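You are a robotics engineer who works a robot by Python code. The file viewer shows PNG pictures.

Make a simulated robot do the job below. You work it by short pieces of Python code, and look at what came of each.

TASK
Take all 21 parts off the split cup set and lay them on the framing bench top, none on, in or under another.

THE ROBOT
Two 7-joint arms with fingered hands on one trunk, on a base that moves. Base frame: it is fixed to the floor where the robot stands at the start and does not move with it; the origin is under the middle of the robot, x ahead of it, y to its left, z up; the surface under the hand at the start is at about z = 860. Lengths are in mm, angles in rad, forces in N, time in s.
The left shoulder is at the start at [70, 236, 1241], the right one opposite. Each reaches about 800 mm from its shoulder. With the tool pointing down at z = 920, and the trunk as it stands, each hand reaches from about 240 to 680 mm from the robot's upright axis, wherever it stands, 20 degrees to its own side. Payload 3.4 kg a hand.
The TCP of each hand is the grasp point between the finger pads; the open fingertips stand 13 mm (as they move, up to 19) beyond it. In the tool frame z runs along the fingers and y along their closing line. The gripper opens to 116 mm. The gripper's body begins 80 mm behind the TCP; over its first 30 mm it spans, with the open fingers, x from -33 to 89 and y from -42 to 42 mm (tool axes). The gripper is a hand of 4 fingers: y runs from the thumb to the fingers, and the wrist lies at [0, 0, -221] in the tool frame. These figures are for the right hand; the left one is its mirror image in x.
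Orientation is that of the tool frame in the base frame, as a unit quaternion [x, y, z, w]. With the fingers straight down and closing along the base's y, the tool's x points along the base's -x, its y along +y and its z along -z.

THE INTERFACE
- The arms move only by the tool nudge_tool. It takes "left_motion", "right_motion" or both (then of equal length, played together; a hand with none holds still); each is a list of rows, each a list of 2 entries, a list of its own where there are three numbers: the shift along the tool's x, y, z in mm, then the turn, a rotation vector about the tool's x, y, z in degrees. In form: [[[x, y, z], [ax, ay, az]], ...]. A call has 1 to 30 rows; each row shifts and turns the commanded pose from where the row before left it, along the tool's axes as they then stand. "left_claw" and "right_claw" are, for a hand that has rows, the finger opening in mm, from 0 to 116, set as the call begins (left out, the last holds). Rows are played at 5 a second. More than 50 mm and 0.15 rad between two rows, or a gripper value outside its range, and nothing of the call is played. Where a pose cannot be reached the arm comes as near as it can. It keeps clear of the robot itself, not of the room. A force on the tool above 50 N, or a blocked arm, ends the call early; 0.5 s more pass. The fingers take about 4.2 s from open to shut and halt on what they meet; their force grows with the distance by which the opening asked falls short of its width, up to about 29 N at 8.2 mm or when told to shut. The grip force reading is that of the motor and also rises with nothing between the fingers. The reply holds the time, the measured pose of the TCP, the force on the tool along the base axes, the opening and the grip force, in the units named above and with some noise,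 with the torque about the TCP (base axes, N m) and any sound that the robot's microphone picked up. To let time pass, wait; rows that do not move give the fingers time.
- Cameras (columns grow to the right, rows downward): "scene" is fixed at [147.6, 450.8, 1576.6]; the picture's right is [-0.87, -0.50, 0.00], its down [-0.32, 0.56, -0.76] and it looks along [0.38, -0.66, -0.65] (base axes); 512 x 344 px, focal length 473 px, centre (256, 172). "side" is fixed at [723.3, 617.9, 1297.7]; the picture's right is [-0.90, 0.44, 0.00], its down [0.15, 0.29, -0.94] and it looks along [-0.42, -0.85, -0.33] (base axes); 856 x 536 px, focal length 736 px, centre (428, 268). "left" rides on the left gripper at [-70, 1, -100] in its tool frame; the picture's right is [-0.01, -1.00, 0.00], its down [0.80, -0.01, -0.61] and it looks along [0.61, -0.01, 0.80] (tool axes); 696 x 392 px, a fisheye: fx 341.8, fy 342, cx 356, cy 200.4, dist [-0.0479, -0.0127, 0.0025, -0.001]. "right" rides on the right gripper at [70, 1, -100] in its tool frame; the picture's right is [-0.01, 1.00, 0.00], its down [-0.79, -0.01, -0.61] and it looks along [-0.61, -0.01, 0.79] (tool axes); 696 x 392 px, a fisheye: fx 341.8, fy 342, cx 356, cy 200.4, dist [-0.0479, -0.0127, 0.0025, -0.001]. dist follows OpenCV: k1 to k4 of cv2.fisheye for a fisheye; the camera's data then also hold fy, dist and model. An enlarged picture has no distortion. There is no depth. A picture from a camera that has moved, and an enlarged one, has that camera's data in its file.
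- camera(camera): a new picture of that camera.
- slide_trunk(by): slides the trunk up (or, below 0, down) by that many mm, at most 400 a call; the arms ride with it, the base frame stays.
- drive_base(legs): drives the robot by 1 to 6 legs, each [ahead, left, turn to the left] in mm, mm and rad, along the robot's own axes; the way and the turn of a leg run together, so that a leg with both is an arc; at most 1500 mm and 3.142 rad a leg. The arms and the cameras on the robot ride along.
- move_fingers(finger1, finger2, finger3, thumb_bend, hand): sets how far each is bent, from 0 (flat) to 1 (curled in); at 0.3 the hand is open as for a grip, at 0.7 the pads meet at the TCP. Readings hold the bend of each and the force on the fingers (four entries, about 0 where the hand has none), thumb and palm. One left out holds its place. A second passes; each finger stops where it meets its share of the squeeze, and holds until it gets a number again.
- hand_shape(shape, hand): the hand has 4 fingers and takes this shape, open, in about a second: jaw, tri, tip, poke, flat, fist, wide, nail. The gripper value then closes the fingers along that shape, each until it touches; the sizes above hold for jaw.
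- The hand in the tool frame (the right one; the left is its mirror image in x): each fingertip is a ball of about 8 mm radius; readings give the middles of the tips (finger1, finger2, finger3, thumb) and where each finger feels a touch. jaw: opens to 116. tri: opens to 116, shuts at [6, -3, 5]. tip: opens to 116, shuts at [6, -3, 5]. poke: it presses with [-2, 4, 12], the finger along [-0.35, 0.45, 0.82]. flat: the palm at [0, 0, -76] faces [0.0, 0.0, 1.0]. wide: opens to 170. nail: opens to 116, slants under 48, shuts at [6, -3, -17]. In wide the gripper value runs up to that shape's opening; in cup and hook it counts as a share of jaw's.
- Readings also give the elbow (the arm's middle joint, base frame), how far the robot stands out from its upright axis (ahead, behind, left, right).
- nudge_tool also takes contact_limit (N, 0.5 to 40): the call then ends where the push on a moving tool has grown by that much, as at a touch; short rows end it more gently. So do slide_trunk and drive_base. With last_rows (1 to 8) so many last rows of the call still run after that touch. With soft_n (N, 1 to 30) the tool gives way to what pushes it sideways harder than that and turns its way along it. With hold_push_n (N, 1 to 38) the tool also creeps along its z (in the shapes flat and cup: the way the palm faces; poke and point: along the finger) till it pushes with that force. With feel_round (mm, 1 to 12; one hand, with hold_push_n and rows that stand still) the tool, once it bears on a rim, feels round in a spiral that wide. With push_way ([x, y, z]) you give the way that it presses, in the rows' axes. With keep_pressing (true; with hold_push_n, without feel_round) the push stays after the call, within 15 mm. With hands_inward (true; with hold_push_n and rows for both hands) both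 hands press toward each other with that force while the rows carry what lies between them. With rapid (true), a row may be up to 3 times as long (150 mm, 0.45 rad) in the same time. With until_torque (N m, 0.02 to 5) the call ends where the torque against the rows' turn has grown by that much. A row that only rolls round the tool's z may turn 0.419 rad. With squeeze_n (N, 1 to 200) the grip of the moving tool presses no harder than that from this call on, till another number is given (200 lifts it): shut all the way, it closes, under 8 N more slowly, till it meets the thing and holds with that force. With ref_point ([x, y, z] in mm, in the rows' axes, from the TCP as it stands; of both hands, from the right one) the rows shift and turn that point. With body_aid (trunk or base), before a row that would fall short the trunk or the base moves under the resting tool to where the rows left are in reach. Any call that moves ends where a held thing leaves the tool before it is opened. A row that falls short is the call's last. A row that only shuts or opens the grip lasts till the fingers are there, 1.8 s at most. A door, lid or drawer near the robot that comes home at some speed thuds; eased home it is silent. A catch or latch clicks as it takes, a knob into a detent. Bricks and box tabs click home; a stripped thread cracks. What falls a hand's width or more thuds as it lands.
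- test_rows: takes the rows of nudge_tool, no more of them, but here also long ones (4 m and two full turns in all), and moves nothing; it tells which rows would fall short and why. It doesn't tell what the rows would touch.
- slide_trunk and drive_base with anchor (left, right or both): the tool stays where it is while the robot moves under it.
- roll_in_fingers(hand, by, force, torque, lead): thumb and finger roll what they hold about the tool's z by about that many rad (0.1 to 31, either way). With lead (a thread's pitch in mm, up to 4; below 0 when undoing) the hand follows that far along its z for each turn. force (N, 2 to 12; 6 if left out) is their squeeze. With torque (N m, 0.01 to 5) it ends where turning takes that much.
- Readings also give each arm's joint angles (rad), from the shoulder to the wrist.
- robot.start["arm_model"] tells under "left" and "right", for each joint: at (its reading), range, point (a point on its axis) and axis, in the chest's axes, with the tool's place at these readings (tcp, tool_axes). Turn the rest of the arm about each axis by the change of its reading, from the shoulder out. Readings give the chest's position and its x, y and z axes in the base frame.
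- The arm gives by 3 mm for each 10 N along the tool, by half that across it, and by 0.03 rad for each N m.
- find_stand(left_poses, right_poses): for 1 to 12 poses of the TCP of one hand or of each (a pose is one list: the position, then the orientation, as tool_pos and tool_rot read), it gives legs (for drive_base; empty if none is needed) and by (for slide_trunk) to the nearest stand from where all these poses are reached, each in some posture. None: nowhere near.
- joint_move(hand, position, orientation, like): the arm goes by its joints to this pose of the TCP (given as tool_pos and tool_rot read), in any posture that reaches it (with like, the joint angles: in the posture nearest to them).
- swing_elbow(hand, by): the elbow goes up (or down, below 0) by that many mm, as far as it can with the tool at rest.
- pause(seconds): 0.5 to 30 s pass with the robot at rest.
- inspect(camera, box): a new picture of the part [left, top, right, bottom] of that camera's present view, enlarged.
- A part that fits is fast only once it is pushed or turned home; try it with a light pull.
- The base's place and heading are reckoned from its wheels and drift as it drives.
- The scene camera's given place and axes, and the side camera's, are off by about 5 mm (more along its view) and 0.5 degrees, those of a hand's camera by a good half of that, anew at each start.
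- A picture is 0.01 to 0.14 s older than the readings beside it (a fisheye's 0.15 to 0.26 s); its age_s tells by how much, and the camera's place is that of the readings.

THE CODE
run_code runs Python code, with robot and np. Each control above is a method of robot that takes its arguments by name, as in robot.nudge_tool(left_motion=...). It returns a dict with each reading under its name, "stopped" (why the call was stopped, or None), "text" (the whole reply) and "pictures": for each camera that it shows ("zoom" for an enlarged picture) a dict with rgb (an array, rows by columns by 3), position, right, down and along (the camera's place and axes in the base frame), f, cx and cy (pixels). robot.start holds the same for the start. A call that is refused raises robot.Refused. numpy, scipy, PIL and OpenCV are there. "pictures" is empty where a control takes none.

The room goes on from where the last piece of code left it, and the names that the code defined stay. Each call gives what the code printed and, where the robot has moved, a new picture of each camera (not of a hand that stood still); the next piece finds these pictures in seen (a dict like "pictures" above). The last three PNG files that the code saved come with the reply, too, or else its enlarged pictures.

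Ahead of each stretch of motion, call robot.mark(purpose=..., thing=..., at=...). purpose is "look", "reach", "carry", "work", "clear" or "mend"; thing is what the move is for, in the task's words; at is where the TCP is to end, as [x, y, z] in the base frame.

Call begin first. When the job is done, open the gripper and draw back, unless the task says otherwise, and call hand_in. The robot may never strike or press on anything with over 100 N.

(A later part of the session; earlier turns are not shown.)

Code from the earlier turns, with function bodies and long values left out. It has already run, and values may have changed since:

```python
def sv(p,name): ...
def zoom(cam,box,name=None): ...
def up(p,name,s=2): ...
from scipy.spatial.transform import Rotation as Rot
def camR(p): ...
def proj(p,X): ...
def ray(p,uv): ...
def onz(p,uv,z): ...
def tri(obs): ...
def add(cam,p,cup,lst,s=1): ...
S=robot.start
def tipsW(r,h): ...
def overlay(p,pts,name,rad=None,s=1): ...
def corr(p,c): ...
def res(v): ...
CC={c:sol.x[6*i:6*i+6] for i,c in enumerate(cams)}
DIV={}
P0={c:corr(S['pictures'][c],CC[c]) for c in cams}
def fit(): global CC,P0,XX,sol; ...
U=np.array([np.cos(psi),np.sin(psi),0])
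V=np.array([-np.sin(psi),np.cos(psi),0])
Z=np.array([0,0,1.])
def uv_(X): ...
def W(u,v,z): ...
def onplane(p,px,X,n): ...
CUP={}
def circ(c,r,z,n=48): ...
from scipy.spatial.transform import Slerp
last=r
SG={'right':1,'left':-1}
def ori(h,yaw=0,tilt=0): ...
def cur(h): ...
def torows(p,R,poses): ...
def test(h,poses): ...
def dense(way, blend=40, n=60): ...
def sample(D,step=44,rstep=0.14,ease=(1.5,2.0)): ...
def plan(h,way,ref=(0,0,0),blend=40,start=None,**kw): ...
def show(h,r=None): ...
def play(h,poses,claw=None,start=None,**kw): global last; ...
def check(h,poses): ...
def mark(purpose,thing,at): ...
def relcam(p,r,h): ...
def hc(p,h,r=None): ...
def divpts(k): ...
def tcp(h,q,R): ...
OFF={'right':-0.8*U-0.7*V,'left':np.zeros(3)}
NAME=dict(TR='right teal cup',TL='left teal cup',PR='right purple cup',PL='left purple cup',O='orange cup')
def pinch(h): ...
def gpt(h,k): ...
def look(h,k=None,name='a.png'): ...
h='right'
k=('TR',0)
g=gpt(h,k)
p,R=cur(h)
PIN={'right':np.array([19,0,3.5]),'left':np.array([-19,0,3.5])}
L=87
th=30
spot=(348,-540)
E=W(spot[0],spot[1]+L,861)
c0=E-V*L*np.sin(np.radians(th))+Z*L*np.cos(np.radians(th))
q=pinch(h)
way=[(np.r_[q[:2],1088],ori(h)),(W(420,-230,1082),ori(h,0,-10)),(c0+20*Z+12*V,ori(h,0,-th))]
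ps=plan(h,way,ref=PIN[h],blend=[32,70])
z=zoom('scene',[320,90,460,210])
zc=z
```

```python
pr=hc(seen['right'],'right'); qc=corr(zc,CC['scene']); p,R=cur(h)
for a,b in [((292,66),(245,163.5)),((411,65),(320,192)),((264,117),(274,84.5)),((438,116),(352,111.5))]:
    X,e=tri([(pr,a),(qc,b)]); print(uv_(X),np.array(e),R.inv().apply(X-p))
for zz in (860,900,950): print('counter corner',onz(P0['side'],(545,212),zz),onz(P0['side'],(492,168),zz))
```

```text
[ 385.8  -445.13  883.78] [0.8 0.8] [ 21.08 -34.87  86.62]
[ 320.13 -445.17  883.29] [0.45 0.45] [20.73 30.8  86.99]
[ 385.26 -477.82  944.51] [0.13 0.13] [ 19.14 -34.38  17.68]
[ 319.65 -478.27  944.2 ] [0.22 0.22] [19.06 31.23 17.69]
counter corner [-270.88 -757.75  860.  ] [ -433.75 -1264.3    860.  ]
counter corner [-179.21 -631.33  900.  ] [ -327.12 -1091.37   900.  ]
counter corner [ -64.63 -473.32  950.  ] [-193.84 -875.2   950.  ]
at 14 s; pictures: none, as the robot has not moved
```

```python
for kk in DIV: DIV[kk]['h']=DIV[kk]['c'][2]-891
def arc(E,d,L,th0,zend,drag=3,n=12):
    # pinch path about the lower edge E, d = horizontal way from the edge to the tab
    th1=np.degrees(np.arccos((zend-E[2])/L))
    return [E+d*(L*np.sin(np.radians(t))+drag*(t-th0)/(th1-th0))+Z*L*np.cos(np.radians(t)) for t in np.linspace(th0,th1,n)]
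L=83.3; E=W(351,-453,860.5)
A=arc(E,-V,L,29,873.5)
ps=plan(h,[(a,ori(h,0,-30)) for a in A],ref=PIN[h],blend=5,step=14,ease=(1,3)); print(len(ps))
if check(h,ps):
    play(h,ps,contact_limit=9); show(h)
print(uv_(pinch(h)-A[-1]))
z=zoom('side',[280,200,460,330],'c.png'); zs=z
z=zoom('scene',[340,110,460,200]); up(z,'b.png'); zc=z
```

```text
10
t 18.5 stop None pos [290.4, -558.3, 888.3] F [0.2, -0.1, 0.7] open 20.2 grip 13.9 ff [13.0, 0.0, 0.0, 0.0, 13.1, 0.0]
  tips [[18.5, 16.2, 4.8], [-19.0, 5.9, 1.3], [-19.1, -6.0, 0.8], [19.3, -18.5, 4.2]] q [1.393, 1.7, -1.97, 1.246, -0.843, 1.295, -0.613] elbow [58.2, -511.3, 1229.8] chest [2.6, -1.3, 1238.7]
   right_touch : [[18.7, 10.9, 3.5], None, None, [18.3, -12.8, 3.9]]
   right joints allow a turn about the tool's z of : [3.491, -2.443]
[-1.55  0.24  2.23]
at 19 s; pictures: scene, right, side, c.png, b.png
```

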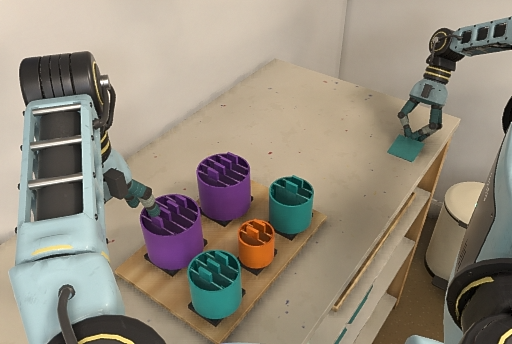

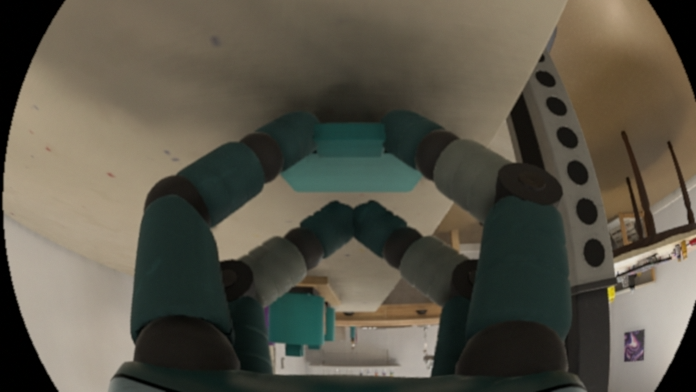

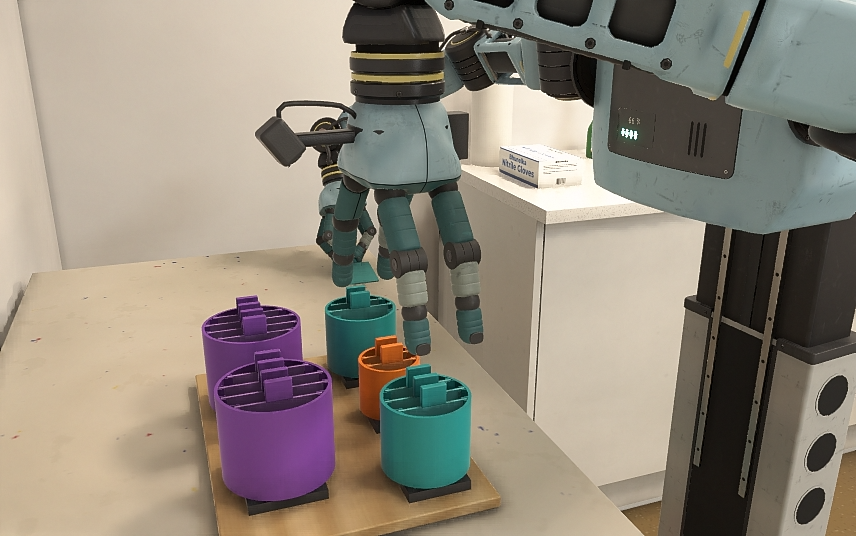

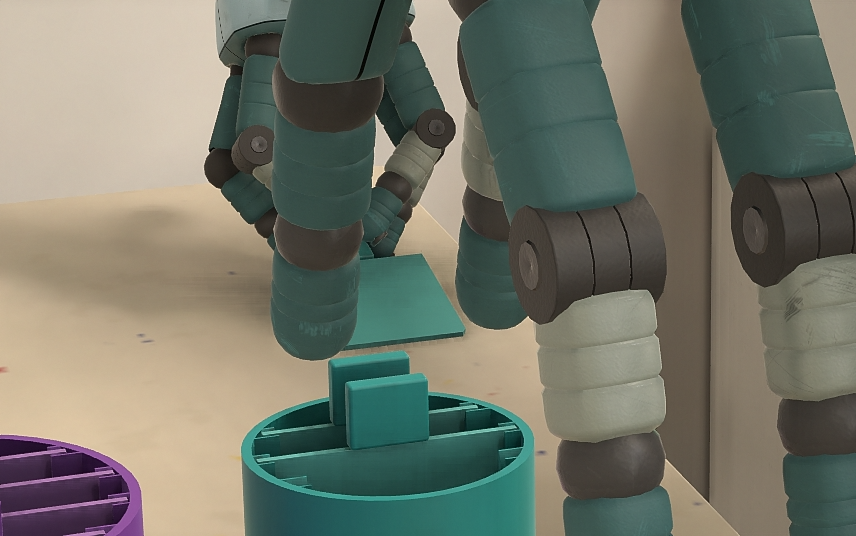

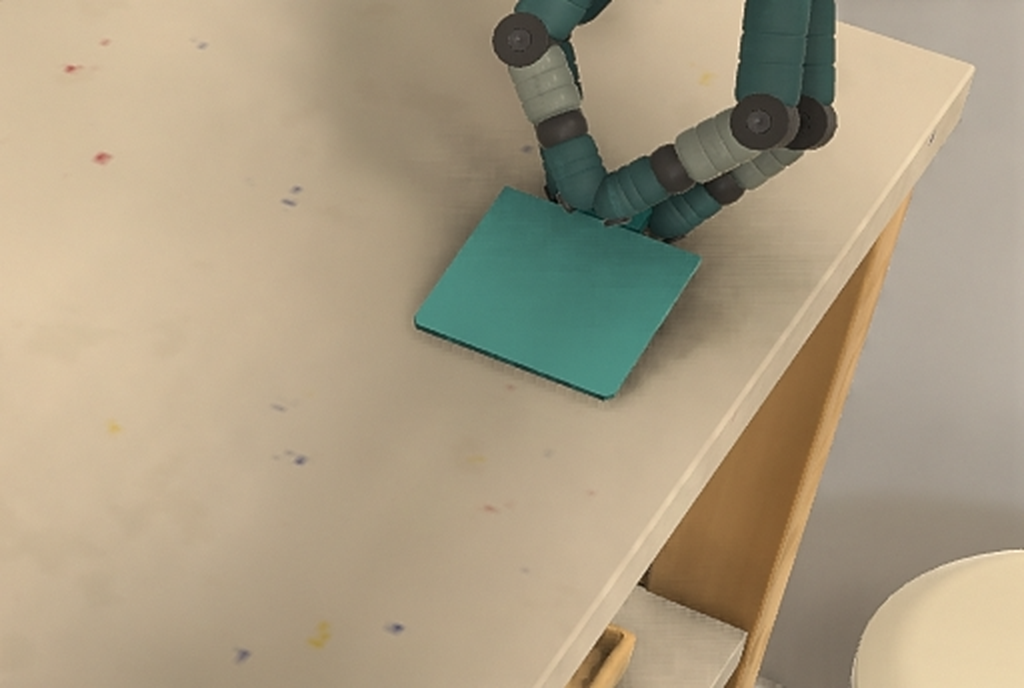

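```python
p,R=cur('right'); CP={'right':(p-W(-0.5,-2.5,1.7),R),'left':cur('left')}
BIAS={'right':W(-2.8,-0.5,-0.6),'left':np.zeros(3)}
def go(h,way,purpose,thing,ref=None,claw=None,blend=40,pre=0,post=0,kw={},ps=None,at=None,**skw):
    # way in commanded coordinates; keeps track of the commanded pose
    global last
    ref=PIN[h] if ref is None else ref
    if ps is None: ps=plan(h,way,ref=ref,blend=blend,start=CP[h],**skw) if way else []
    ps=[CP[h]]*pre+ps; ps=ps+[ps[-1]]*post
    rows=torows(*CP[h],ps)
    t=robot.test_rows(**{h+'_motion':rows})
    if 'every row is in reach' not in t['text']: raise RuntimeError(t['text'].split('\n')[0])
    mark(purpose,thing,ps[-1][0] if at is None else at)
    a={h+'_motion':rows}
    if claw is not None: a[h+'_claw']=claw
    off=cur(h)[0]-CP[h][0]
    last=robot.nudge_tool(**a,**kw); CP[h]=ps[-1]
    extra={k:v for k,v in last.items() if k not in S and 'allow a turn' not in k and 'mean force' not in k}
    print(f"[{purpose}] rows {len(rows)} t {last['time_s']} F {last[h+'_contact_force']} open {last[h+'_opening']} ff {last[h+'_finger forces']} meas-cmd {uv_(cur(h)[0]-CP[h][0])} rot {(CP[h][1].inv()*cur(h)[1]).as_rotvec(degrees=True)}",extra)
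    if last['stopped']:
        p,R=cur(h); CP[h]=(p-off,R); raise RuntimeError('stopped: '+str(last['stopped']))
    return last
def thing(k): return 'divider of the '+NAME[k[0]]
def release(h,k): go(h,None,'clear',thing(k),claw=40,pre=1)
def reach(h,k):
    g=gpt(h,k)-BIAS[h]; p,R=CP[h]; q=p+R.apply(PIN[h])
    top=max(g[2],975)+42
    out=-SG[h]*V
    qu=uv_(q); gu=uv_(g)
    vmid=-SG[h]*215
    f=(vmid-qu[1])/(gu[1]-qu[1])
    Rm=Slerp([0,1],Rot.concatenate([R,ori(h)]))
    way=[(q+30*Z-out*4,Rm(0.05)),(W(qu[0]+(gu[0]-qu[0])*f,vmid,top-4),Rm(min(0.85,0.25+f*0.75))),(np.r_[g[:2],top+4],ori(h)),(g,ori(h))]
    go(h,way,'reach',thing(k),blend=[20,60,30],ease=(1.5,4))
    print('pinch-goal',uv_(pinch(h)-gpt(h,k)))
    BIAS[h]=0.4*BIAS[h]+0.6*(cur(h)[0]-CP[h][0])
release(h,k)
z=zoom('scene',[340,110,460,200]); up(z,'b.png',1)
assert last[h+'_opening']>34
k=('TR',1); reach(h,k); z=look(h,k)
```

```text
[clear] rows 1 t 19.7 F [-0.9, -0.7, -0.1] open 40.1 ff [0.0, 0.0, 0.0, 0.1, 0.0, 0.1] meas-cmd [-0.5 -2.5  1.5] rot [0.18 0.17 0.03] {}
[reach] rows 15 t 23.9 F [0.3, -0.5, -0.2] open 39.7 ff [0.1, 0.0, 0.1, 0.1, 0.1, 0.0] meas-cmd [-0.28 -0.02 -1.7 ] rot [-0.24  0.09  0.4 ] {}
pinch-goal [ 2.37  0.47 -1.07]
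at 24 s; pictures: scene, right, side, b.png, a.png
```

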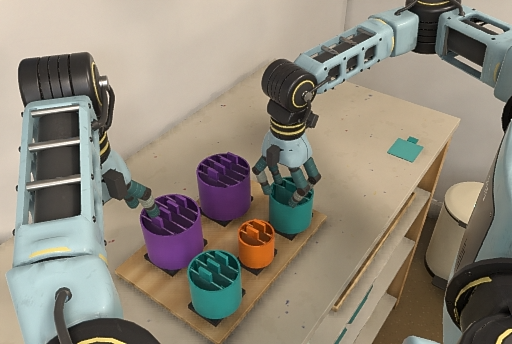

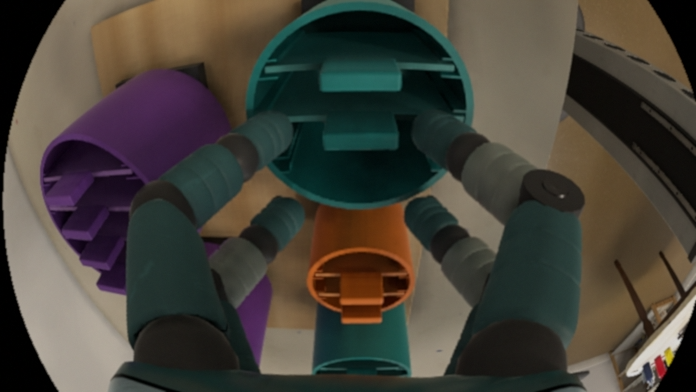

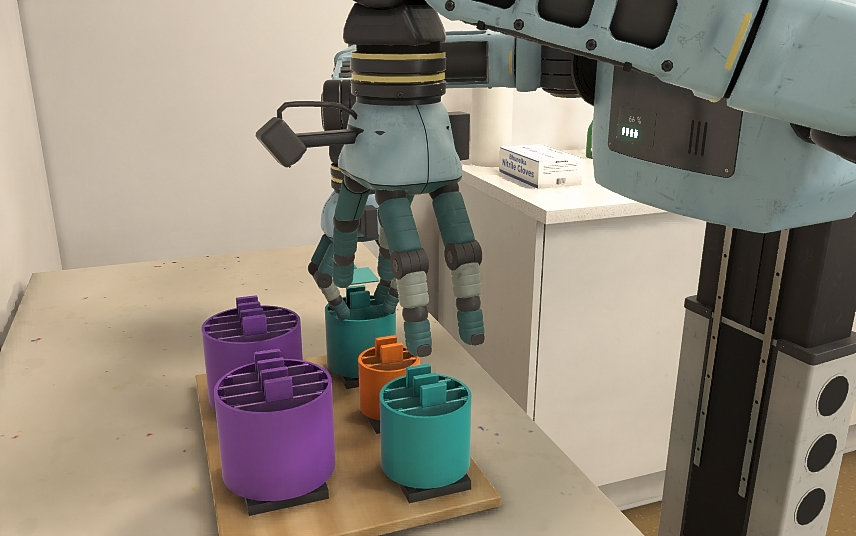

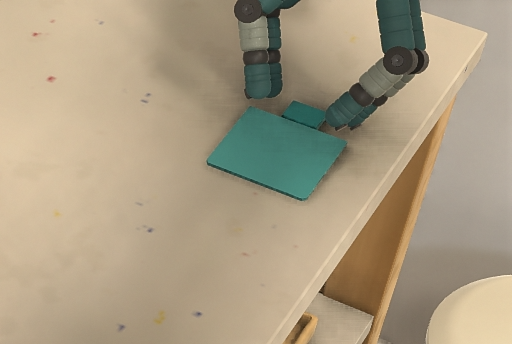

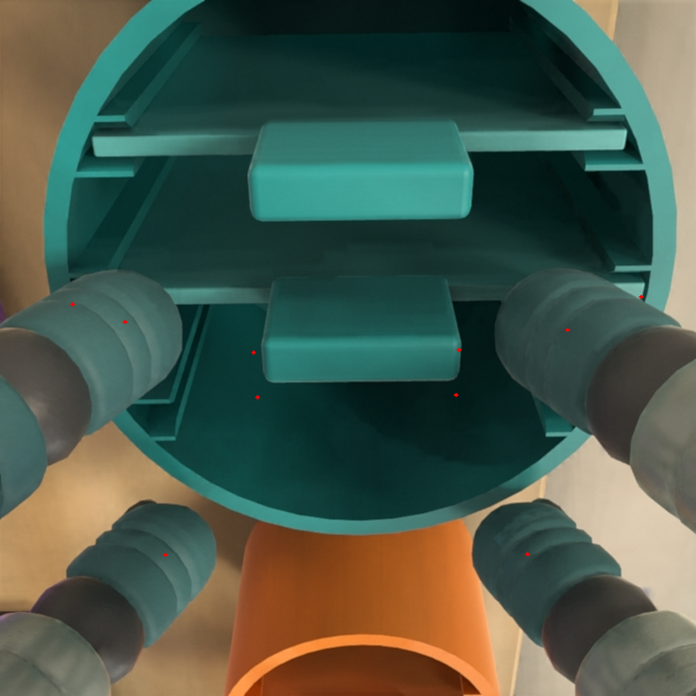

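```python
SPOT={('TR',1):(447,-420,0),('TR',2):(350,-420,0),('PR',0):(548,-425,-6),('PR',1):(582,-295,0),('PR',2):(465,-295,0),('PR',3):(355,-295,0),
      ('O',0):(435,-522,0),('O',1):(515,-520,-15)}
LEN={}
def grip(h,k):
    e=gpt(h,k)-pinch(h); e[2]=np.clip(e[2],-3,3) if abs(e[2])>1.2 else 0
    p,R=CP[h]
    if np.linalg.norm(e)>0.8: go(h,None,'reach',thing(k),claw=16,ps=[(p+e,R)]*4)
    else: go(h,None,'reach',thing(k),claw=16,pre=1)
    ff=last[h+'_finger forces']; d=uv_(pinch(h)-gpt(h,k)); print('pinch-goal',d)
    LEN[k]=DIV[k]['h']+13+d[2]
    assert min(ff[0],ff[4])>6 and 17<last[h+'_opening']<26, 'grip doubtful'
def carry_plan(h,k,start=None):
    u_,v_,yaw=SPOT[k]; L=LEN.get(k,DIV[k]['h']+13); p,R=start or CP[h]; q=p+R.apply(PIN[h]); qu=uv_(q)
    d=Rot.from_euler('z',SG[h]*yaw,degrees=True).apply(-SG[h]*V)
    E=W(u_,v_,860.5)-d*(L+2); A=arc(E,d,L,30,873.0)
    rim=DIV[k]['c'][2]+1
    zt=CLEAR.get(k,rim+20)+L+16
    zfree=rim+L+5
    vm=-SG[h]*(abs(uv_(CUP[k[0]]['c'])[1])+CUP[k[0]]['r']+45 if k[0]!='O' else 205)
    f=(vm-qu[1])/(uv_(A[0])[1]-qu[1])
    Rf=ori(h,yaw,-30)
    way=[(np.r_[q[:2],zt+6],ori(h)),(W(qu[0]+(uv_(A[0])[0]-qu[0])*f*0.8,vm,zt),ori(h,yaw*f,-12)),(A[0]+14*Z-d*5,Rf)]
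    D1=dense([(q,R)]+way,[max(zt+6-zfree,8),40])
    D2=dense([way[-1]]+[(a,Rf) for a in A],6,n=8)
    P1=sample([(a-Q.apply(PIN[h]),Q) for a,Q in D1],step=44,ease=(3,0))
    # ease from the carry into the slower lay-down
    D=[(a-Q.apply(PIN[h]),Q) for a,Q in D1+D2[1:]]
    ds=np.array([0]+[np.linalg.norm(b[0]-a[0]) for a,b in zip(D[:-1],D[1:])]); dr=np.array([0]+[(a[1].inv()*b[1]).magnitude() for a,b in zip(D[:-1],D[1:])])
    s=np.cumsum(ds); s1=s[len(D1)-1]
    sp=np.minimum(44,np.sqrt(18**2+2*10*np.maximum(s1-s,0))); sp=np.minimum(sp,np.sqrt(30**2+2*10*np.maximum(s-(zfree-q[2]),0)))
    sp=np.minimum(sp,np.sqrt(2*10*s+4)); sp=np.minimum(sp,np.sqrt(2*7*(s[-1]-s)+4))
    T=np.cumsum(np.maximum(ds/sp,dr/0.14)+1e-9); N=int(np.ceil(T[-1])); ps=[]
    for x in np.linspace(0,T[-1],N+1)[1:]:
        i=max(min(np.searchsorted(T,x),len(T)-1),1); f=np.clip((x-T[i-1])/(T[i]-T[i-1]),0,1); a,b=D[i-1],D[i]
        ps.append((a[0]+(b[0]-a[0])*f,a[1]*Rot.from_rotvec(f*(a[1].inv()*b[1]).as_rotvec())))
    return ps,L
CLEAR={('TR',2):961,('PR',3):976,('TL',0):961,('PL',0):976,('O',0):966,('O',1):961}
DONE={('TR',0)}
def clearance(h,k,ps,L):
    # least gap of the divider's lower edge to cups, tabs and board, after it has left its slot
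    best=(1e9,None); free=False
    for a,b in zip(ps[:-1],ps[1:]):
      for f in (0,.25,.5,.75):
        p=a[0]+(b[0]-a[0])*f; R=a[1]*Rot.from_rotvec(f*(a[1].inv()*b[1]).as_rotvec())
        pts=np.array([p+R.apply(PIN[h]+[0,y,L]) for y in np.linspace(-.5,.5,9)*DIV[k]['w']])
        if not free:
            free=pts[:,2].min()>DIV[k]['c'][2]+12; continue
        for c,d in CUP.items():
            g=np.hypot(np.maximum(np.linalg.norm(pts[:,:2]-d['c'][:2],axis=1)-d['r'],0),np.maximum(pts[:,2]-d['c'][2]-1,0)).min()
            best=min(best,(g,c))
        for kk,d in DIV.items():
            if kk in DONE or kk==k: continue
            x=np.maximum(np.abs(uv_(pts-d['c']-10*Z))-[12,3,11],0); best=min(best,(np.linalg.norm(x,axis=1).min(),str(kk)))
        x=np.maximum(np.abs(uv_(pts)-[515,5,868])-[123,172,8],0); best=min(best,(np.linalg.norm(x,axis=1).min(),'board'))
    return best
def carry(h,k):
    ps,L=carry_plan(h,k); c=clearance(h,k,ps,L); print('clearance',c); assert c[0]>8
    go(h,None,'carry',thing(k),ps=ps); print('pinch',uv_(pinch(h)))
    ff=last[h+'_finger forces']; assert min(ff[0],ff[4])>4 and last[h+'_opening']>15,'lost?'
    assert pinch(h)[2]<879
    DONE.add(k)
grip(h,k); carry(h,k); release(h,k)
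k=('TR',2); reach(h,k); z=look(h,k)
```

```text
[reach] rows 4 t 25.3 F [0.3, 0.9, -0.4] open 18.0 ff [10.6, 0.1, 0.0, 0.0, 10.7, 0.0] meas-cmd [ 1.34 -1.95 -1.7 ] rot [-0.24  0.09  0.4 ] {'right_touch': [[19.2, 13.1, 4.5], None, None, [19.1, -10.9, 3.4]]}
pinch-goal [ 1.63 -1.92 -1.07]
clearance (np.float64(8.844779739337552), "('TR', 2)")
[carry] rows 19 t 30.7 F [0.4, 0.0, 0.8] open 16.6 ff [4.0, 0.0, 0.0, 0.1, 4.0, 0.0] meas-cmd [-0.01 -1.93 -0.33] rot [0.11 0.3  0.34] {'right_touch': [[18.6, 12.5, 4.8], None, None, [17.6, -11.5, 5.3]]}
pinch [ 446.89 -422.03  872.75]
Traceback (most recent call last):
  File "code23", line 63, in <module>
    grip(h,k); carry(h,k); release(h,k)
               ~~~~~^^^^^
  File "code23", line 60, in carry
    ff=last[h+'_finger forces']; assert min(ff[0],ff[4])>4 and last[h+'_opening']>15,'lost?'
                                        ^^^^^^^^^^^^^^^^^^^^^^^^^^^^^^^^^^^^^^^^^^^^
AssertionError: lost?
at 31 s; pictures: scene, right, side
```

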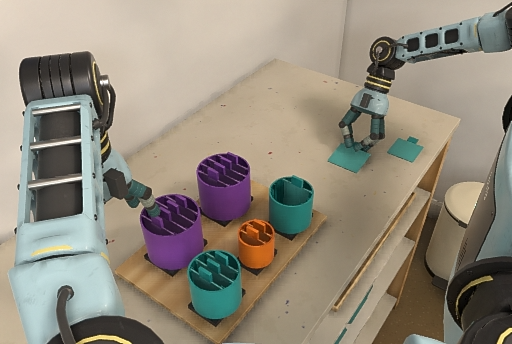

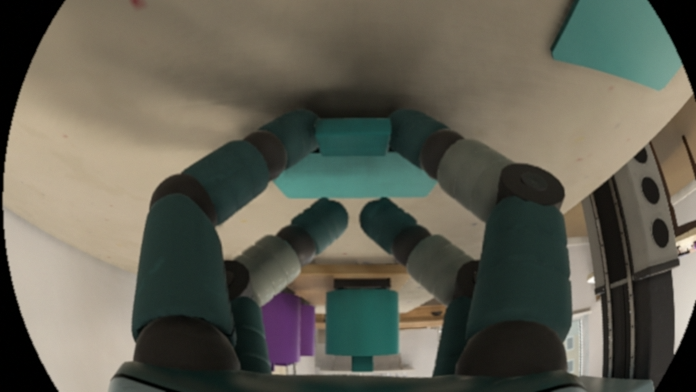

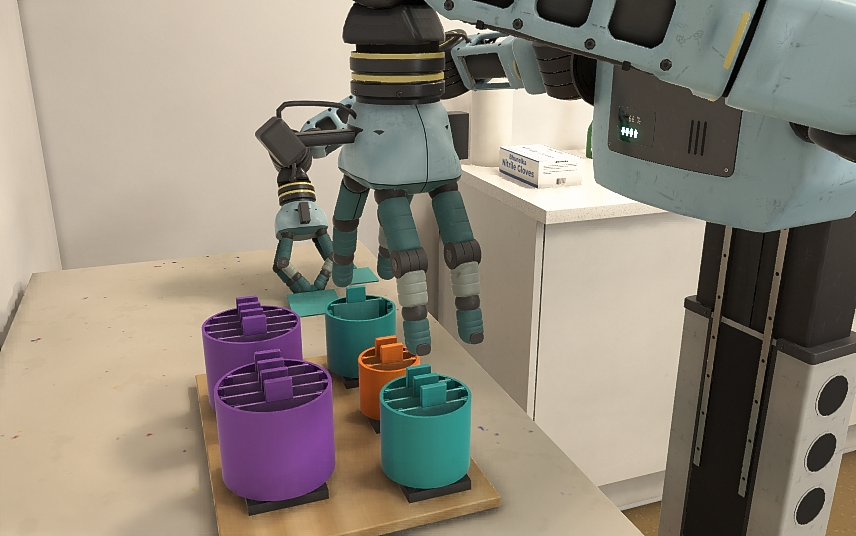

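```python
DONE.add(k)
def grip(h,k):
    e=uv_(gpt(h,k)-pinch(h)); e[np.abs(e)<[3,1.6,2]]=0
    p,R=CP[h]; kw=dict(squeeze_n=15)
    if e.any(): go(h,None,'reach',thing(k),claw=6,ps=[(p+W(*e)*0.7,R)]*5,kw=kw)
    else: go(h,None,'reach',thing(k),claw=6,pre=1,kw=kw)
    ff=last[h+'_finger forces']; d=uv_(pinch(h)-gpt(h,k)); print('pinch-goal',d)
    LEN[k]=DIV[k]['h']+13+d[2]
    assert min(ff[0],ff[4])>6, 'grip doubtful'
def carry(h,k):
    base=CLEAR.get(k,DIV[k]['c'][2]+21)
    for add_ in range(0,30,3):
        CLEAR[k]=base+add_; ps,L=carry_plan(h,k); c=clearance(h,k,ps,L)
        if c[0]>12: break
    print('clearance',c,add_); assert c[0]>12
    go(h,None,'carry',thing(k),ps=ps); print('pinch',uv_(pinch(h)))
    ff=last[h+'_finger forces']; assert min(ff[0],ff[4])>2,'lost?'
    assert pinch(h)[2]<879
    DONE.add(k)
release(h,k)
BIAS[h]=W(0,-0.4,-1.7)
k=('TR',2); reach(h,k); z=look(h,k)
```

```text
[clear] rows 1 t 32.0 F [-0.4, -0.2, 0.7] open 40.9 ff [0.1, 0.0, 0.1, 0.1, 0.1, 0.0] meas-cmd [ 0.08 -1.82 -0.13] rot [0.12 0.45 0.34] {}
[reach] rows 12 t 35.3 F [-0.6, 0.4, 0.3] open 41.2 ff [0.0, 0.1, 0.0, 0.0, 0.0, 0.0] meas-cmd [ 0.01 -2.03  0.1 ] rot [0.02 0.32 0.24] {}
pinch-goal [-0.07 -1.65  1.91]
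at 35 s; pictures: scene, right, side, a.png
```

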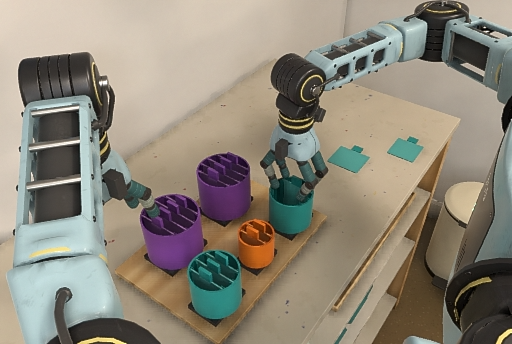

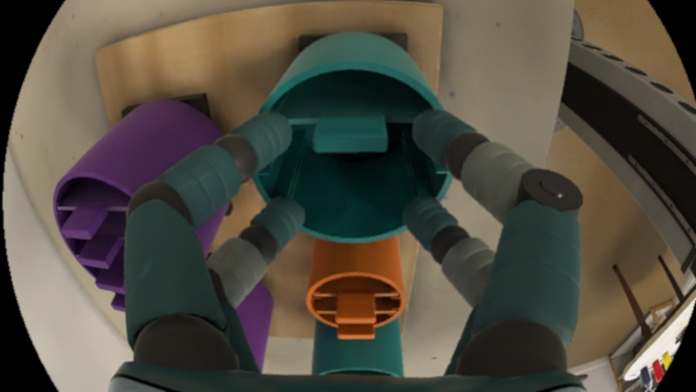

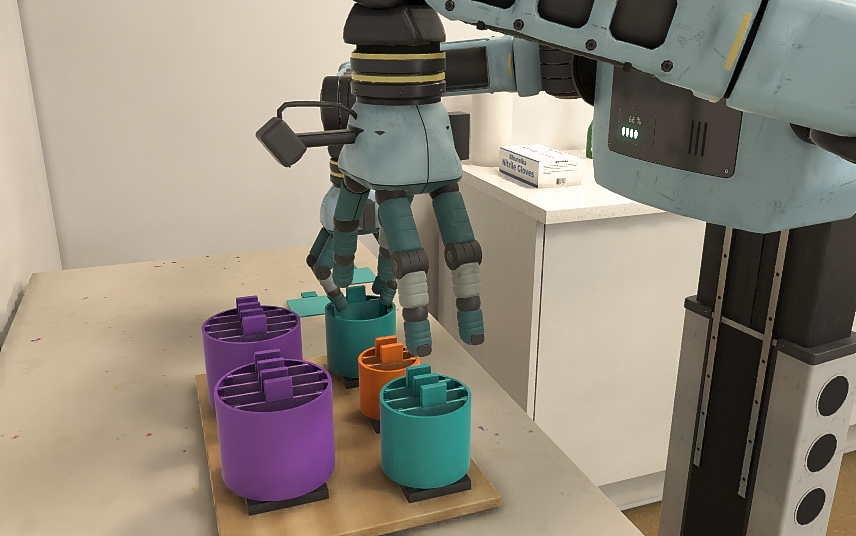

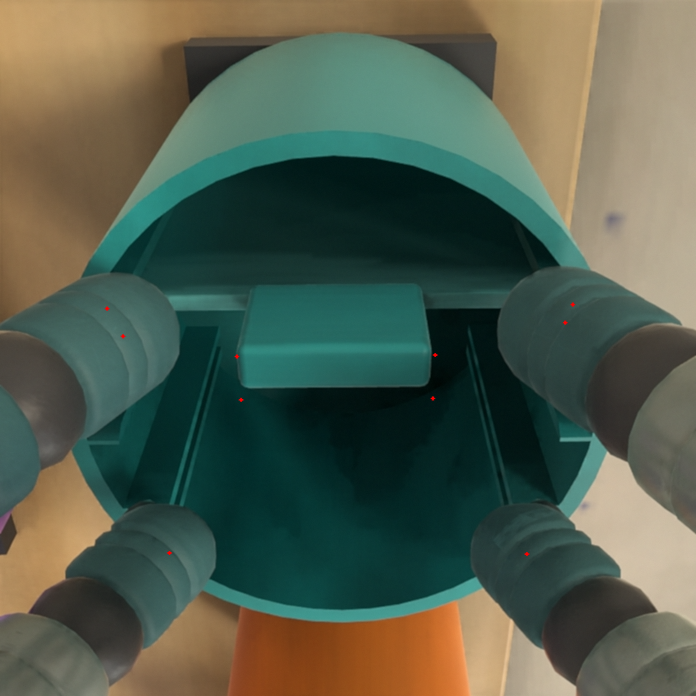

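```python
OFF['right']=-0.7*U-1.2*V
grip(h,k); carry(h,k); release(h,k)
BIAS[h]=W(0,-1.5,-0.7)
k=('PR',0); reach(h,k); z=look(h,k)
```

```text
[reach] rows 5 t 36.4 F [-0.2, -0.1, 0.4] open 20.4 ff [14.2, 0.0, 0.0, 0.1, 14.4, 0.0] meas-cmd [ 1.39 -3.21 -0.3 ] rot [0.02 0.32 0.24] {'right_touch': [[18.7, 10.3, 4.3], None, None, [17.9, -13.2, 4.1]]}
pinch-goal [ 1.21 -1.8   1.51]
clearance (np.float64(15.612475054217498), 'TR') 0
[carry] rows 18 t 41.1 F [0.3, -0.2, -0.6] open 19.2 ff [14.7, 0.0, 0.0, 0.0, 14.7, 0.0] meas-cmd [ 0.62 -2.8  -0.03] rot [-0.19  0.21  0.18] {'right_touch': [[19.4, 11.9, 4.5], None, None, [18.5, -12.4, 3.7]]}
pinch [ 350.55 -422.91  873.02]
[clear] rows 1 t 42.3 F [0.2, -0.3, -0.5] open 39.1 ff [0.1, 0.0, 0.0, 0.1, 0.1, 0.0] meas-cmd [ 0.6  -2.6  -0.13] rot [-0.09  0.3   0.23] {}
[reach] rows 15 t 46.4 F [-0.4, -0.7, -0.2] open 39.1 ff [0.0, 0.1, 0.1, 0.0, 0.1, 0.0] meas-cmd [ 2.06 -0.76 -1.4 ] rot [-0.38  0.43  0.07] {}
pinch-goal [ 2.01  0.72 -0.56]
at 46 s; pictures: scene, right, side, a.png
```

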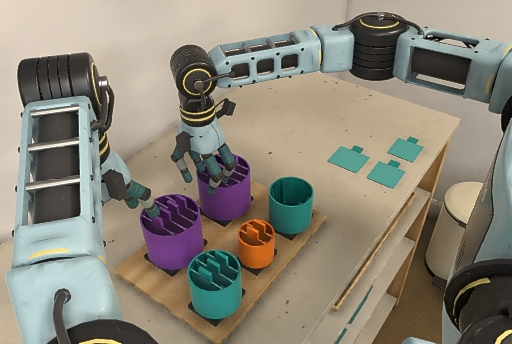

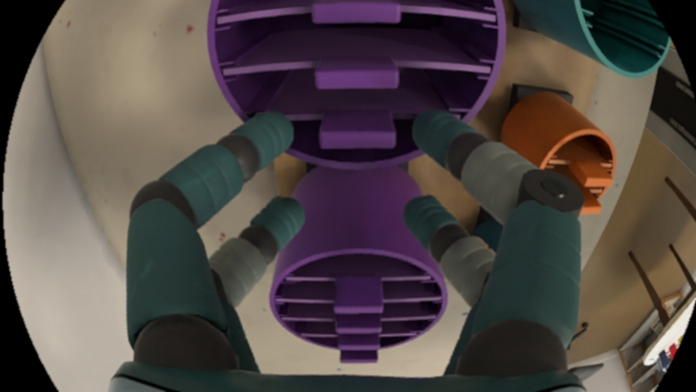

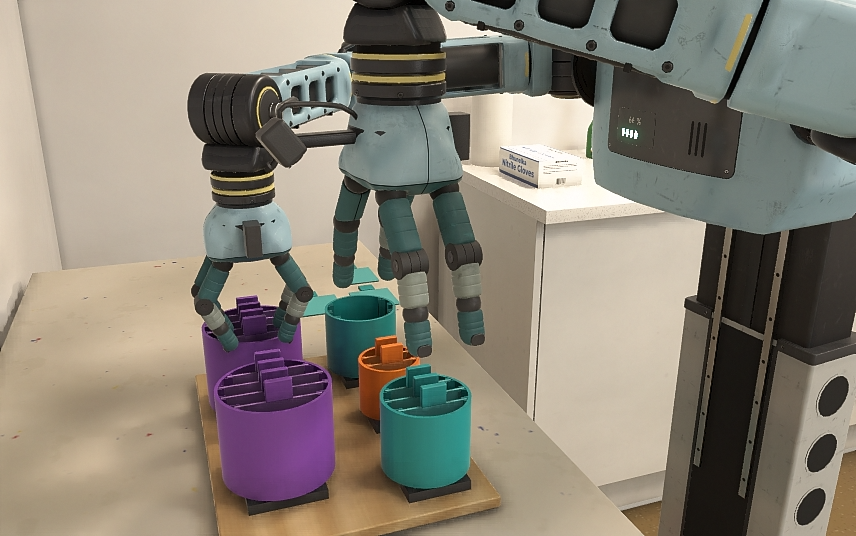

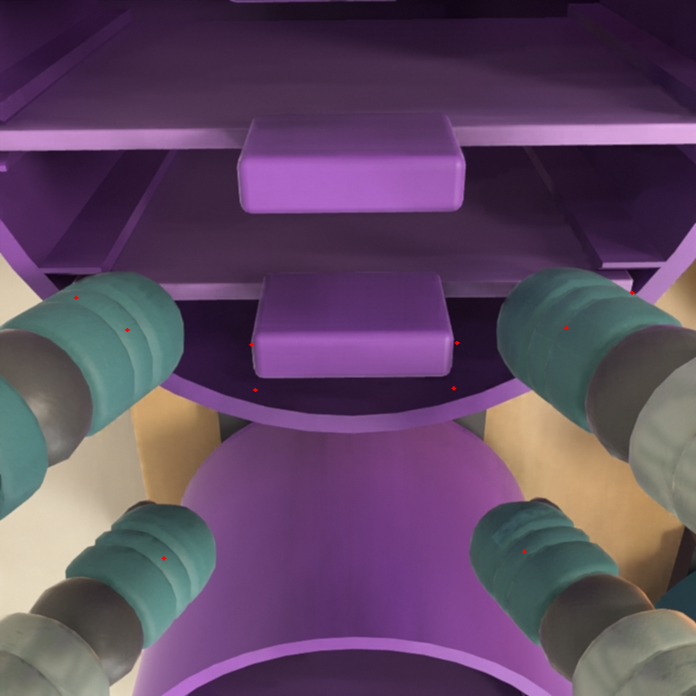

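```python
ps,L=carry_plan(h,k); print(robot.test_rows(right_motion=torows(*CP[h],ps))['text'][:150])
grip(h,k); carry(h,k); release(h,k)
BIAS[h]=W(1.7,-1.2,-1.0)
k=('PR',1); reach(h,k); z=look(h,k)
```

```text
every row is in reach
right fingertips at the last pose, as now bent (base frame): [[470.0, -478.0, 872.0], [479.0, -446.0, 890.0], [532.0, -458.0, 89
[reach] rows 1 t 47.6 F [0.2, -0.1, -1.0] open 17.7 ff [15.0, 0.1, 0.0, 0.1, 14.9, 0.0] meas-cmd [ 2.12 -1.25 -1.3 ] rot [-0.38  0.43  0.07] {'right_touch': [[19.1, 13.0, 4.1], None, None, [17.9, -10.6, 4.6]]}
pinch-goal [ 2.07  0.22 -0.46]
clearance (np.float64(12.806012085838196), "('PR', 1)") 0
[carry] rows 22 t 53.2 F [-0.3, -0.6, 0.0] open 17.2 ff [14.9, 0.0, 0.0, 0.1, 15.0, 0.0] meas-cmd [-0.86 -5.48  0.47] rot [-0.2   0.13  0.48] {'right_touch': [[19.1, 13.2, 4.2], None, None, [18.2, -12.0, 4.4]]}
pinch [ 546.94 -430.68  873.5 ]
[clear] rows 1 t 54.7 F [0.9, -0.6, 0.0] open 41.4 ff [0.0, 0.0, 0.0, 0.0, 0.0, 0.0] meas-cmd [-0.77 -5.37  0.57] rot [-0.03  0.27  0.44] {}
[reach] rows 14 t 58.7 F [-0.2, 0.1, -0.4] open 41.4 ff [0.0, 0.0, 0.0, 0.0, 0.1, 0.0] meas-cmd [ 0.77 -1.81 -2.2 ] rot [-0.24  0.09  0.24] {}
pinch-goal [-1.02 -0.62 -1.17]
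at 59 s; pictures: scene, right, side, a.png
```

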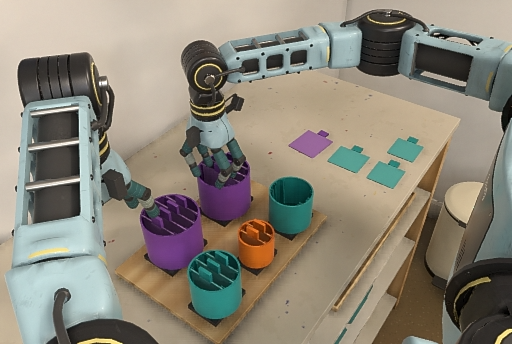

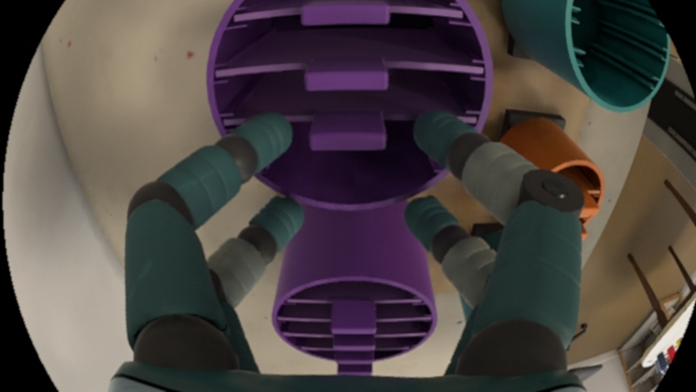

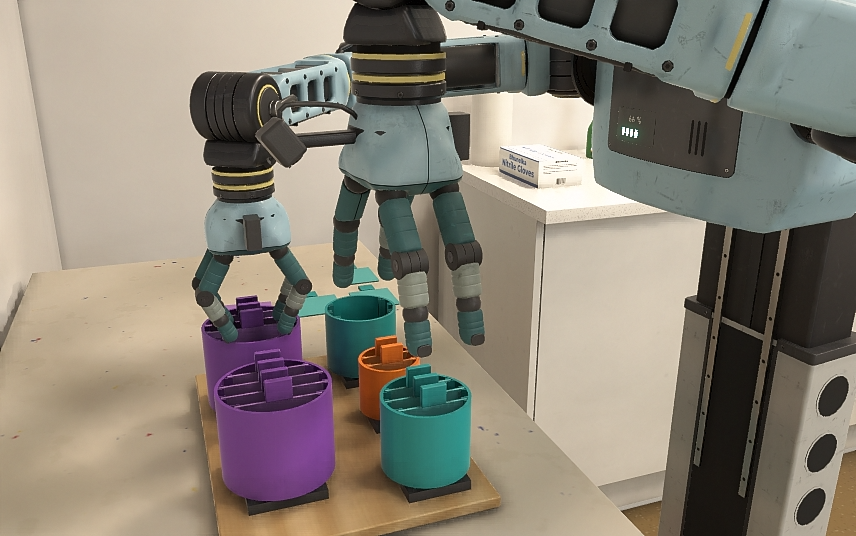

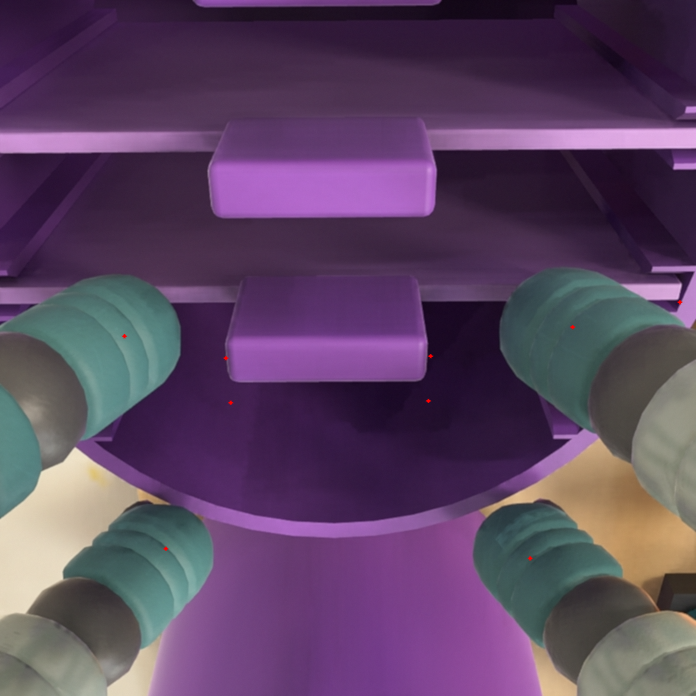

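```python
def carry_plan(h,k,start=None):
    u_,v_,yaw=SPOT[k]; L=LEN.get(k,DIV[k]['h']+13); p,R=start or CP[h]; q=p+R.apply(PIN[h]); qu=uv_(q)
    d=Rot.from_euler('z',SG[h]*yaw,degrees=True).apply(-SG[h]*V)
    E=W(u_,v_,860.5)-d*(L+2); A=arc(E,d,L,30,873.0)
    rim=DIV[k]['c'][2]+1
    zt=CLEAR.get(k,rim+20)+L+16
    zfree=rim+L+5
    vm=-SG[h]*VM.get(k,abs(uv_(CUP[k[0]]['c'])[1])+CUP[k[0]]['r']+45)
    f=(vm-qu[1])/(uv_(A[0])[1]-qu[1])
    Rf=ori(h,yaw,-30)
    way=[(np.r_[q[:2],zt+6],ori(h)),(W(qu[0]+(uv_(A[0])[0]-qu[0])*f*0.8,vm,zt),ori(h,yaw*f,-12)),(A[0]+14*Z-d*5,Rf)]
    D1=dense([(q,R)]+way,[max(zt+6-zfree,8),40])
    D2=dense([way[-1]]+[(a,Rf) for a in A],6,n=8)
    D=[(a-Q.apply(PIN[h]),Q) for a,Q in D1+D2[1:]]
    ds=np.array([0]+[np.linalg.norm(b[0]-a[0]) for a,b in zip(D[:-1],D[1:])]); dr=np.array([0]+[(a[1].inv()*b[1]).magnitude() for a,b in zip(D[:-1],D[1:])])
    s=np.cumsum(ds); s1=s[len(D1)-1]
    sp=np.minimum(44,np.sqrt(18**2+2*10*np.maximum(s1-s,0))); sp=np.minimum(sp,np.sqrt(30**2+2*10*np.maximum(s-(zfree-q[2]),0)))
    sp=np.minimum(sp,np.sqrt(2*10*s+4)); sp=np.minimum(sp,np.sqrt(2*7*(s[-1]-s)+4))
    T=np.cumsum(np.maximum(ds/sp,dr/0.14)+1e-9); N=int(np.ceil(T[-1])); ps=[]
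    for x in np.linspace(0,T[-1],N+1)[1:]:
        i=max(min(np.searchsorted(T,x),len(T)-1),1); f=np.clip((x-T[i-1])/(T[i]-T[i-1]),0,1); a,b=D[i-1],D[i]
        ps.append((a[0]+(b[0]-a[0])*f,a[1]*Rot.from_rotvec(f*(a[1].inv()*b[1]).as_rotvec())))
    return ps,L
VM={('PR',2):205,('PR',3):205,('O',0):205,('O',1):205,('PL',1):214,('PL',0):214}
def dry(h,k):
    st=tcp(h,gpt(h,k),ori(h)); ps,L=carry_plan(h,k,start=st)
    print(k,len(ps),clearance(h,k,ps,L),robot.test_rows(**{h+'_motion':torows(*CP[h],[st]+ps)})['text'].split('\n')[0][:150])
for kk in [('PR',1),('PR',2),('PR',3),('O',0),('O',1)]: dry(h,kk)
grip(h,k); carry(h,k); release(h,k)
BIAS[h]=W(1.2,-1.3,-1.5)
k=('PR',2); reach(h,k); z=look(h,k)
```

```text
('PR', 1) 19 (np.float64(11.449367159497957), "('PR', 2)") every row is in reach
('PR', 2) 20 (np.float64(12.214808938688696), "('PR', 3)") every row is in reach
('PR', 3) 20 (np.float64(20.669243101131645), 'PR') every row is in reach
('O', 0) 22 (np.float64(10.762063061298607), "('O', 1)") every row is in reach
('O', 1) 22 (np.float64(17.525492114037576), 'TR') every row is in reach
[reach] rows 1 t 60.0 F [0.7, -0.4, -1.0] open 18.9 ff [14.5, 0.0, 0.0, 0.0, 14.6, 0.0] meas-cmd [ 0.88 -1.9  -2.3 ] rot [-0.24  0.09  0.24] {'right_touch': [[19.3, 11.4, 4.1], None, None, [17.9, -11.8, 4.1]]}
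pinch-goal [-0.91 -0.7  -1.27]
clearance (np.float64(12.318408374325411), "('PR', 2)") 0
[carry] rows 19 t 64.7 F [0.6, -0.1, 0.2] open 18.9 ff [14.7, 0.0, 0.0, 0.1, 14.7, 0.1] meas-cmd [-0.01 -5.46 -0.93] rot [-0.22  0.29  0.35] {'right_touch': [[18.6, 12.7, 4.8], None, None, [17.7, -11.6, 4.3]]}
pinch [ 581.86 -300.71  872.14]
[clear] rows 1 t 65.9 F [0.6, 0.1, -0.1] open 39.9 ff [0.0, 0.0, 0.1, 0.0, 0.0, 0.0] meas-cmd [-2.17 -3.19  0.17] rot [-0.22  0.29  0.35] {}
[reach] rows 11 t 69.2 F [0.2, 0.3, 0.2] open 39.7 ff [0.0, 0.0, 0.0, 0.1, 0.1, 0.0] meas-cmd [ 1.05 -2.85 -3.4 ] rot [-0.39  0.26  0.24] {}
pinch-goal [-0.25 -1.56 -1.81]
at 69 s; pictures: scene, right, side, a.png
```

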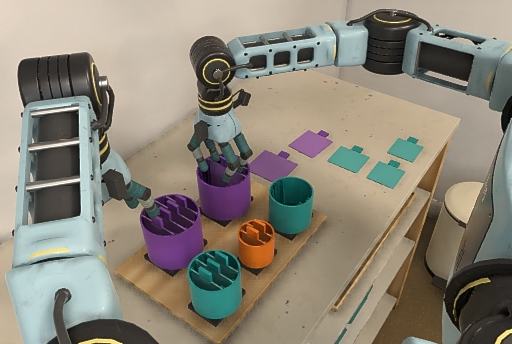

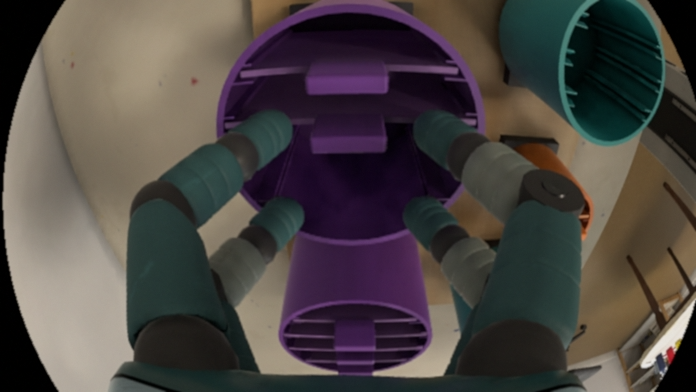

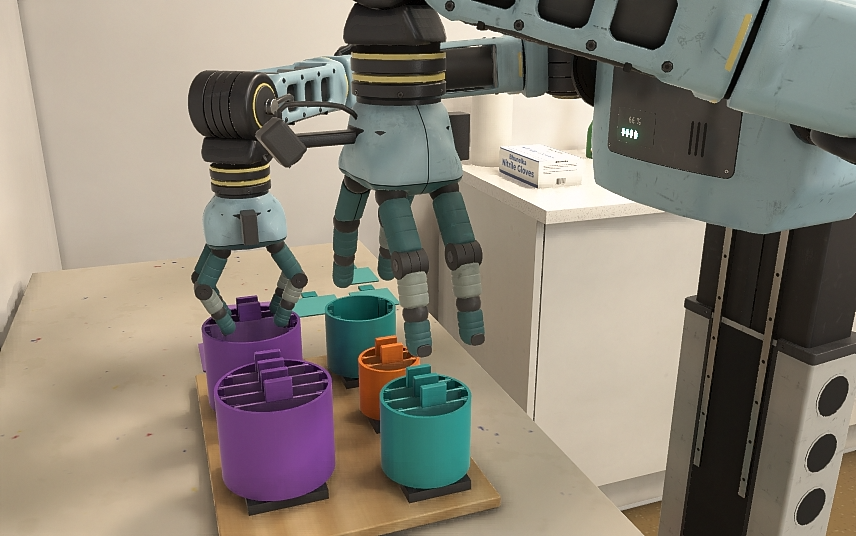

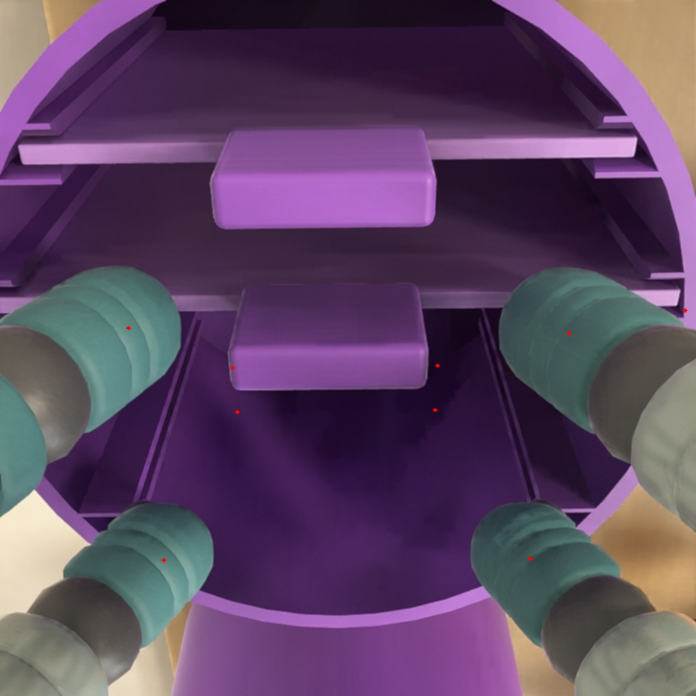

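```python
CP[h]=(CP[h][0]+W(0.5,-2.3,-1.2),CP[h][1]); OFF[h]=-0.2*U-1.8*V
grip(h,k); carry(h,k); release(h,k)
BIAS[h]=W(0.5,0,-1.5)
k=('PR',3); reach(h,k); z=look(h,k)
```

```text
[reach] rows 1 t 70.5 F [1.4, -0.1, 0.3] open 13.5 ff [15.5, 0.0, 0.0, 0.0, 16.2, 0.0] meas-cmd [ 0.56 -0.65 -2.3 ] rot [-0.39  0.26  0.24] {'right_touch': [[19.9, 14.4, 5.1], None, None, [18.7, -10.0, 5.3]]}
pinch-goal [-0.74 -1.06 -1.91]
clearance (np.float64(12.208055265633261), "('PR', 3)") 9
[carry] rows 20 t 75.8 F [-0.2, -0.3, 0.7] open 13.6 ff [16.5, 0.0, 0.1, 0.1, 16.4, 0.1] meas-cmd [-0.52 -1.74  0.67] rot [-0.32  0.24  0.29] {'right_touch': [[17.9, 14.2, 4.5], None, None, [18.4, -9.9, 4.8]]}
pinch [ 464.37 -296.97  873.73]
[clear] rows 1 t 77.0 F [0.0, 0.3, 0.0] open 40.6 ff [0.1, 0.1, 0.0, 0.0, 0.0, 0.1] meas-cmd [-0.68 -2.06  0.87] rot [-0.24  0.31  0.27] {}
[reach] rows 11 t 80.4 F [0.5, 0.2, -0.7] open 40.3 ff [0.0, 0.0, 0.0, 0.0, 0.0, 0.1] meas-cmd [1.5  0.32 0.2 ] rot [-0.37  0.59  0.24] {}
pinch-goal [0.9  0.28 1.9 ]
at 80 s; pictures: scene, right, side, a.png
```

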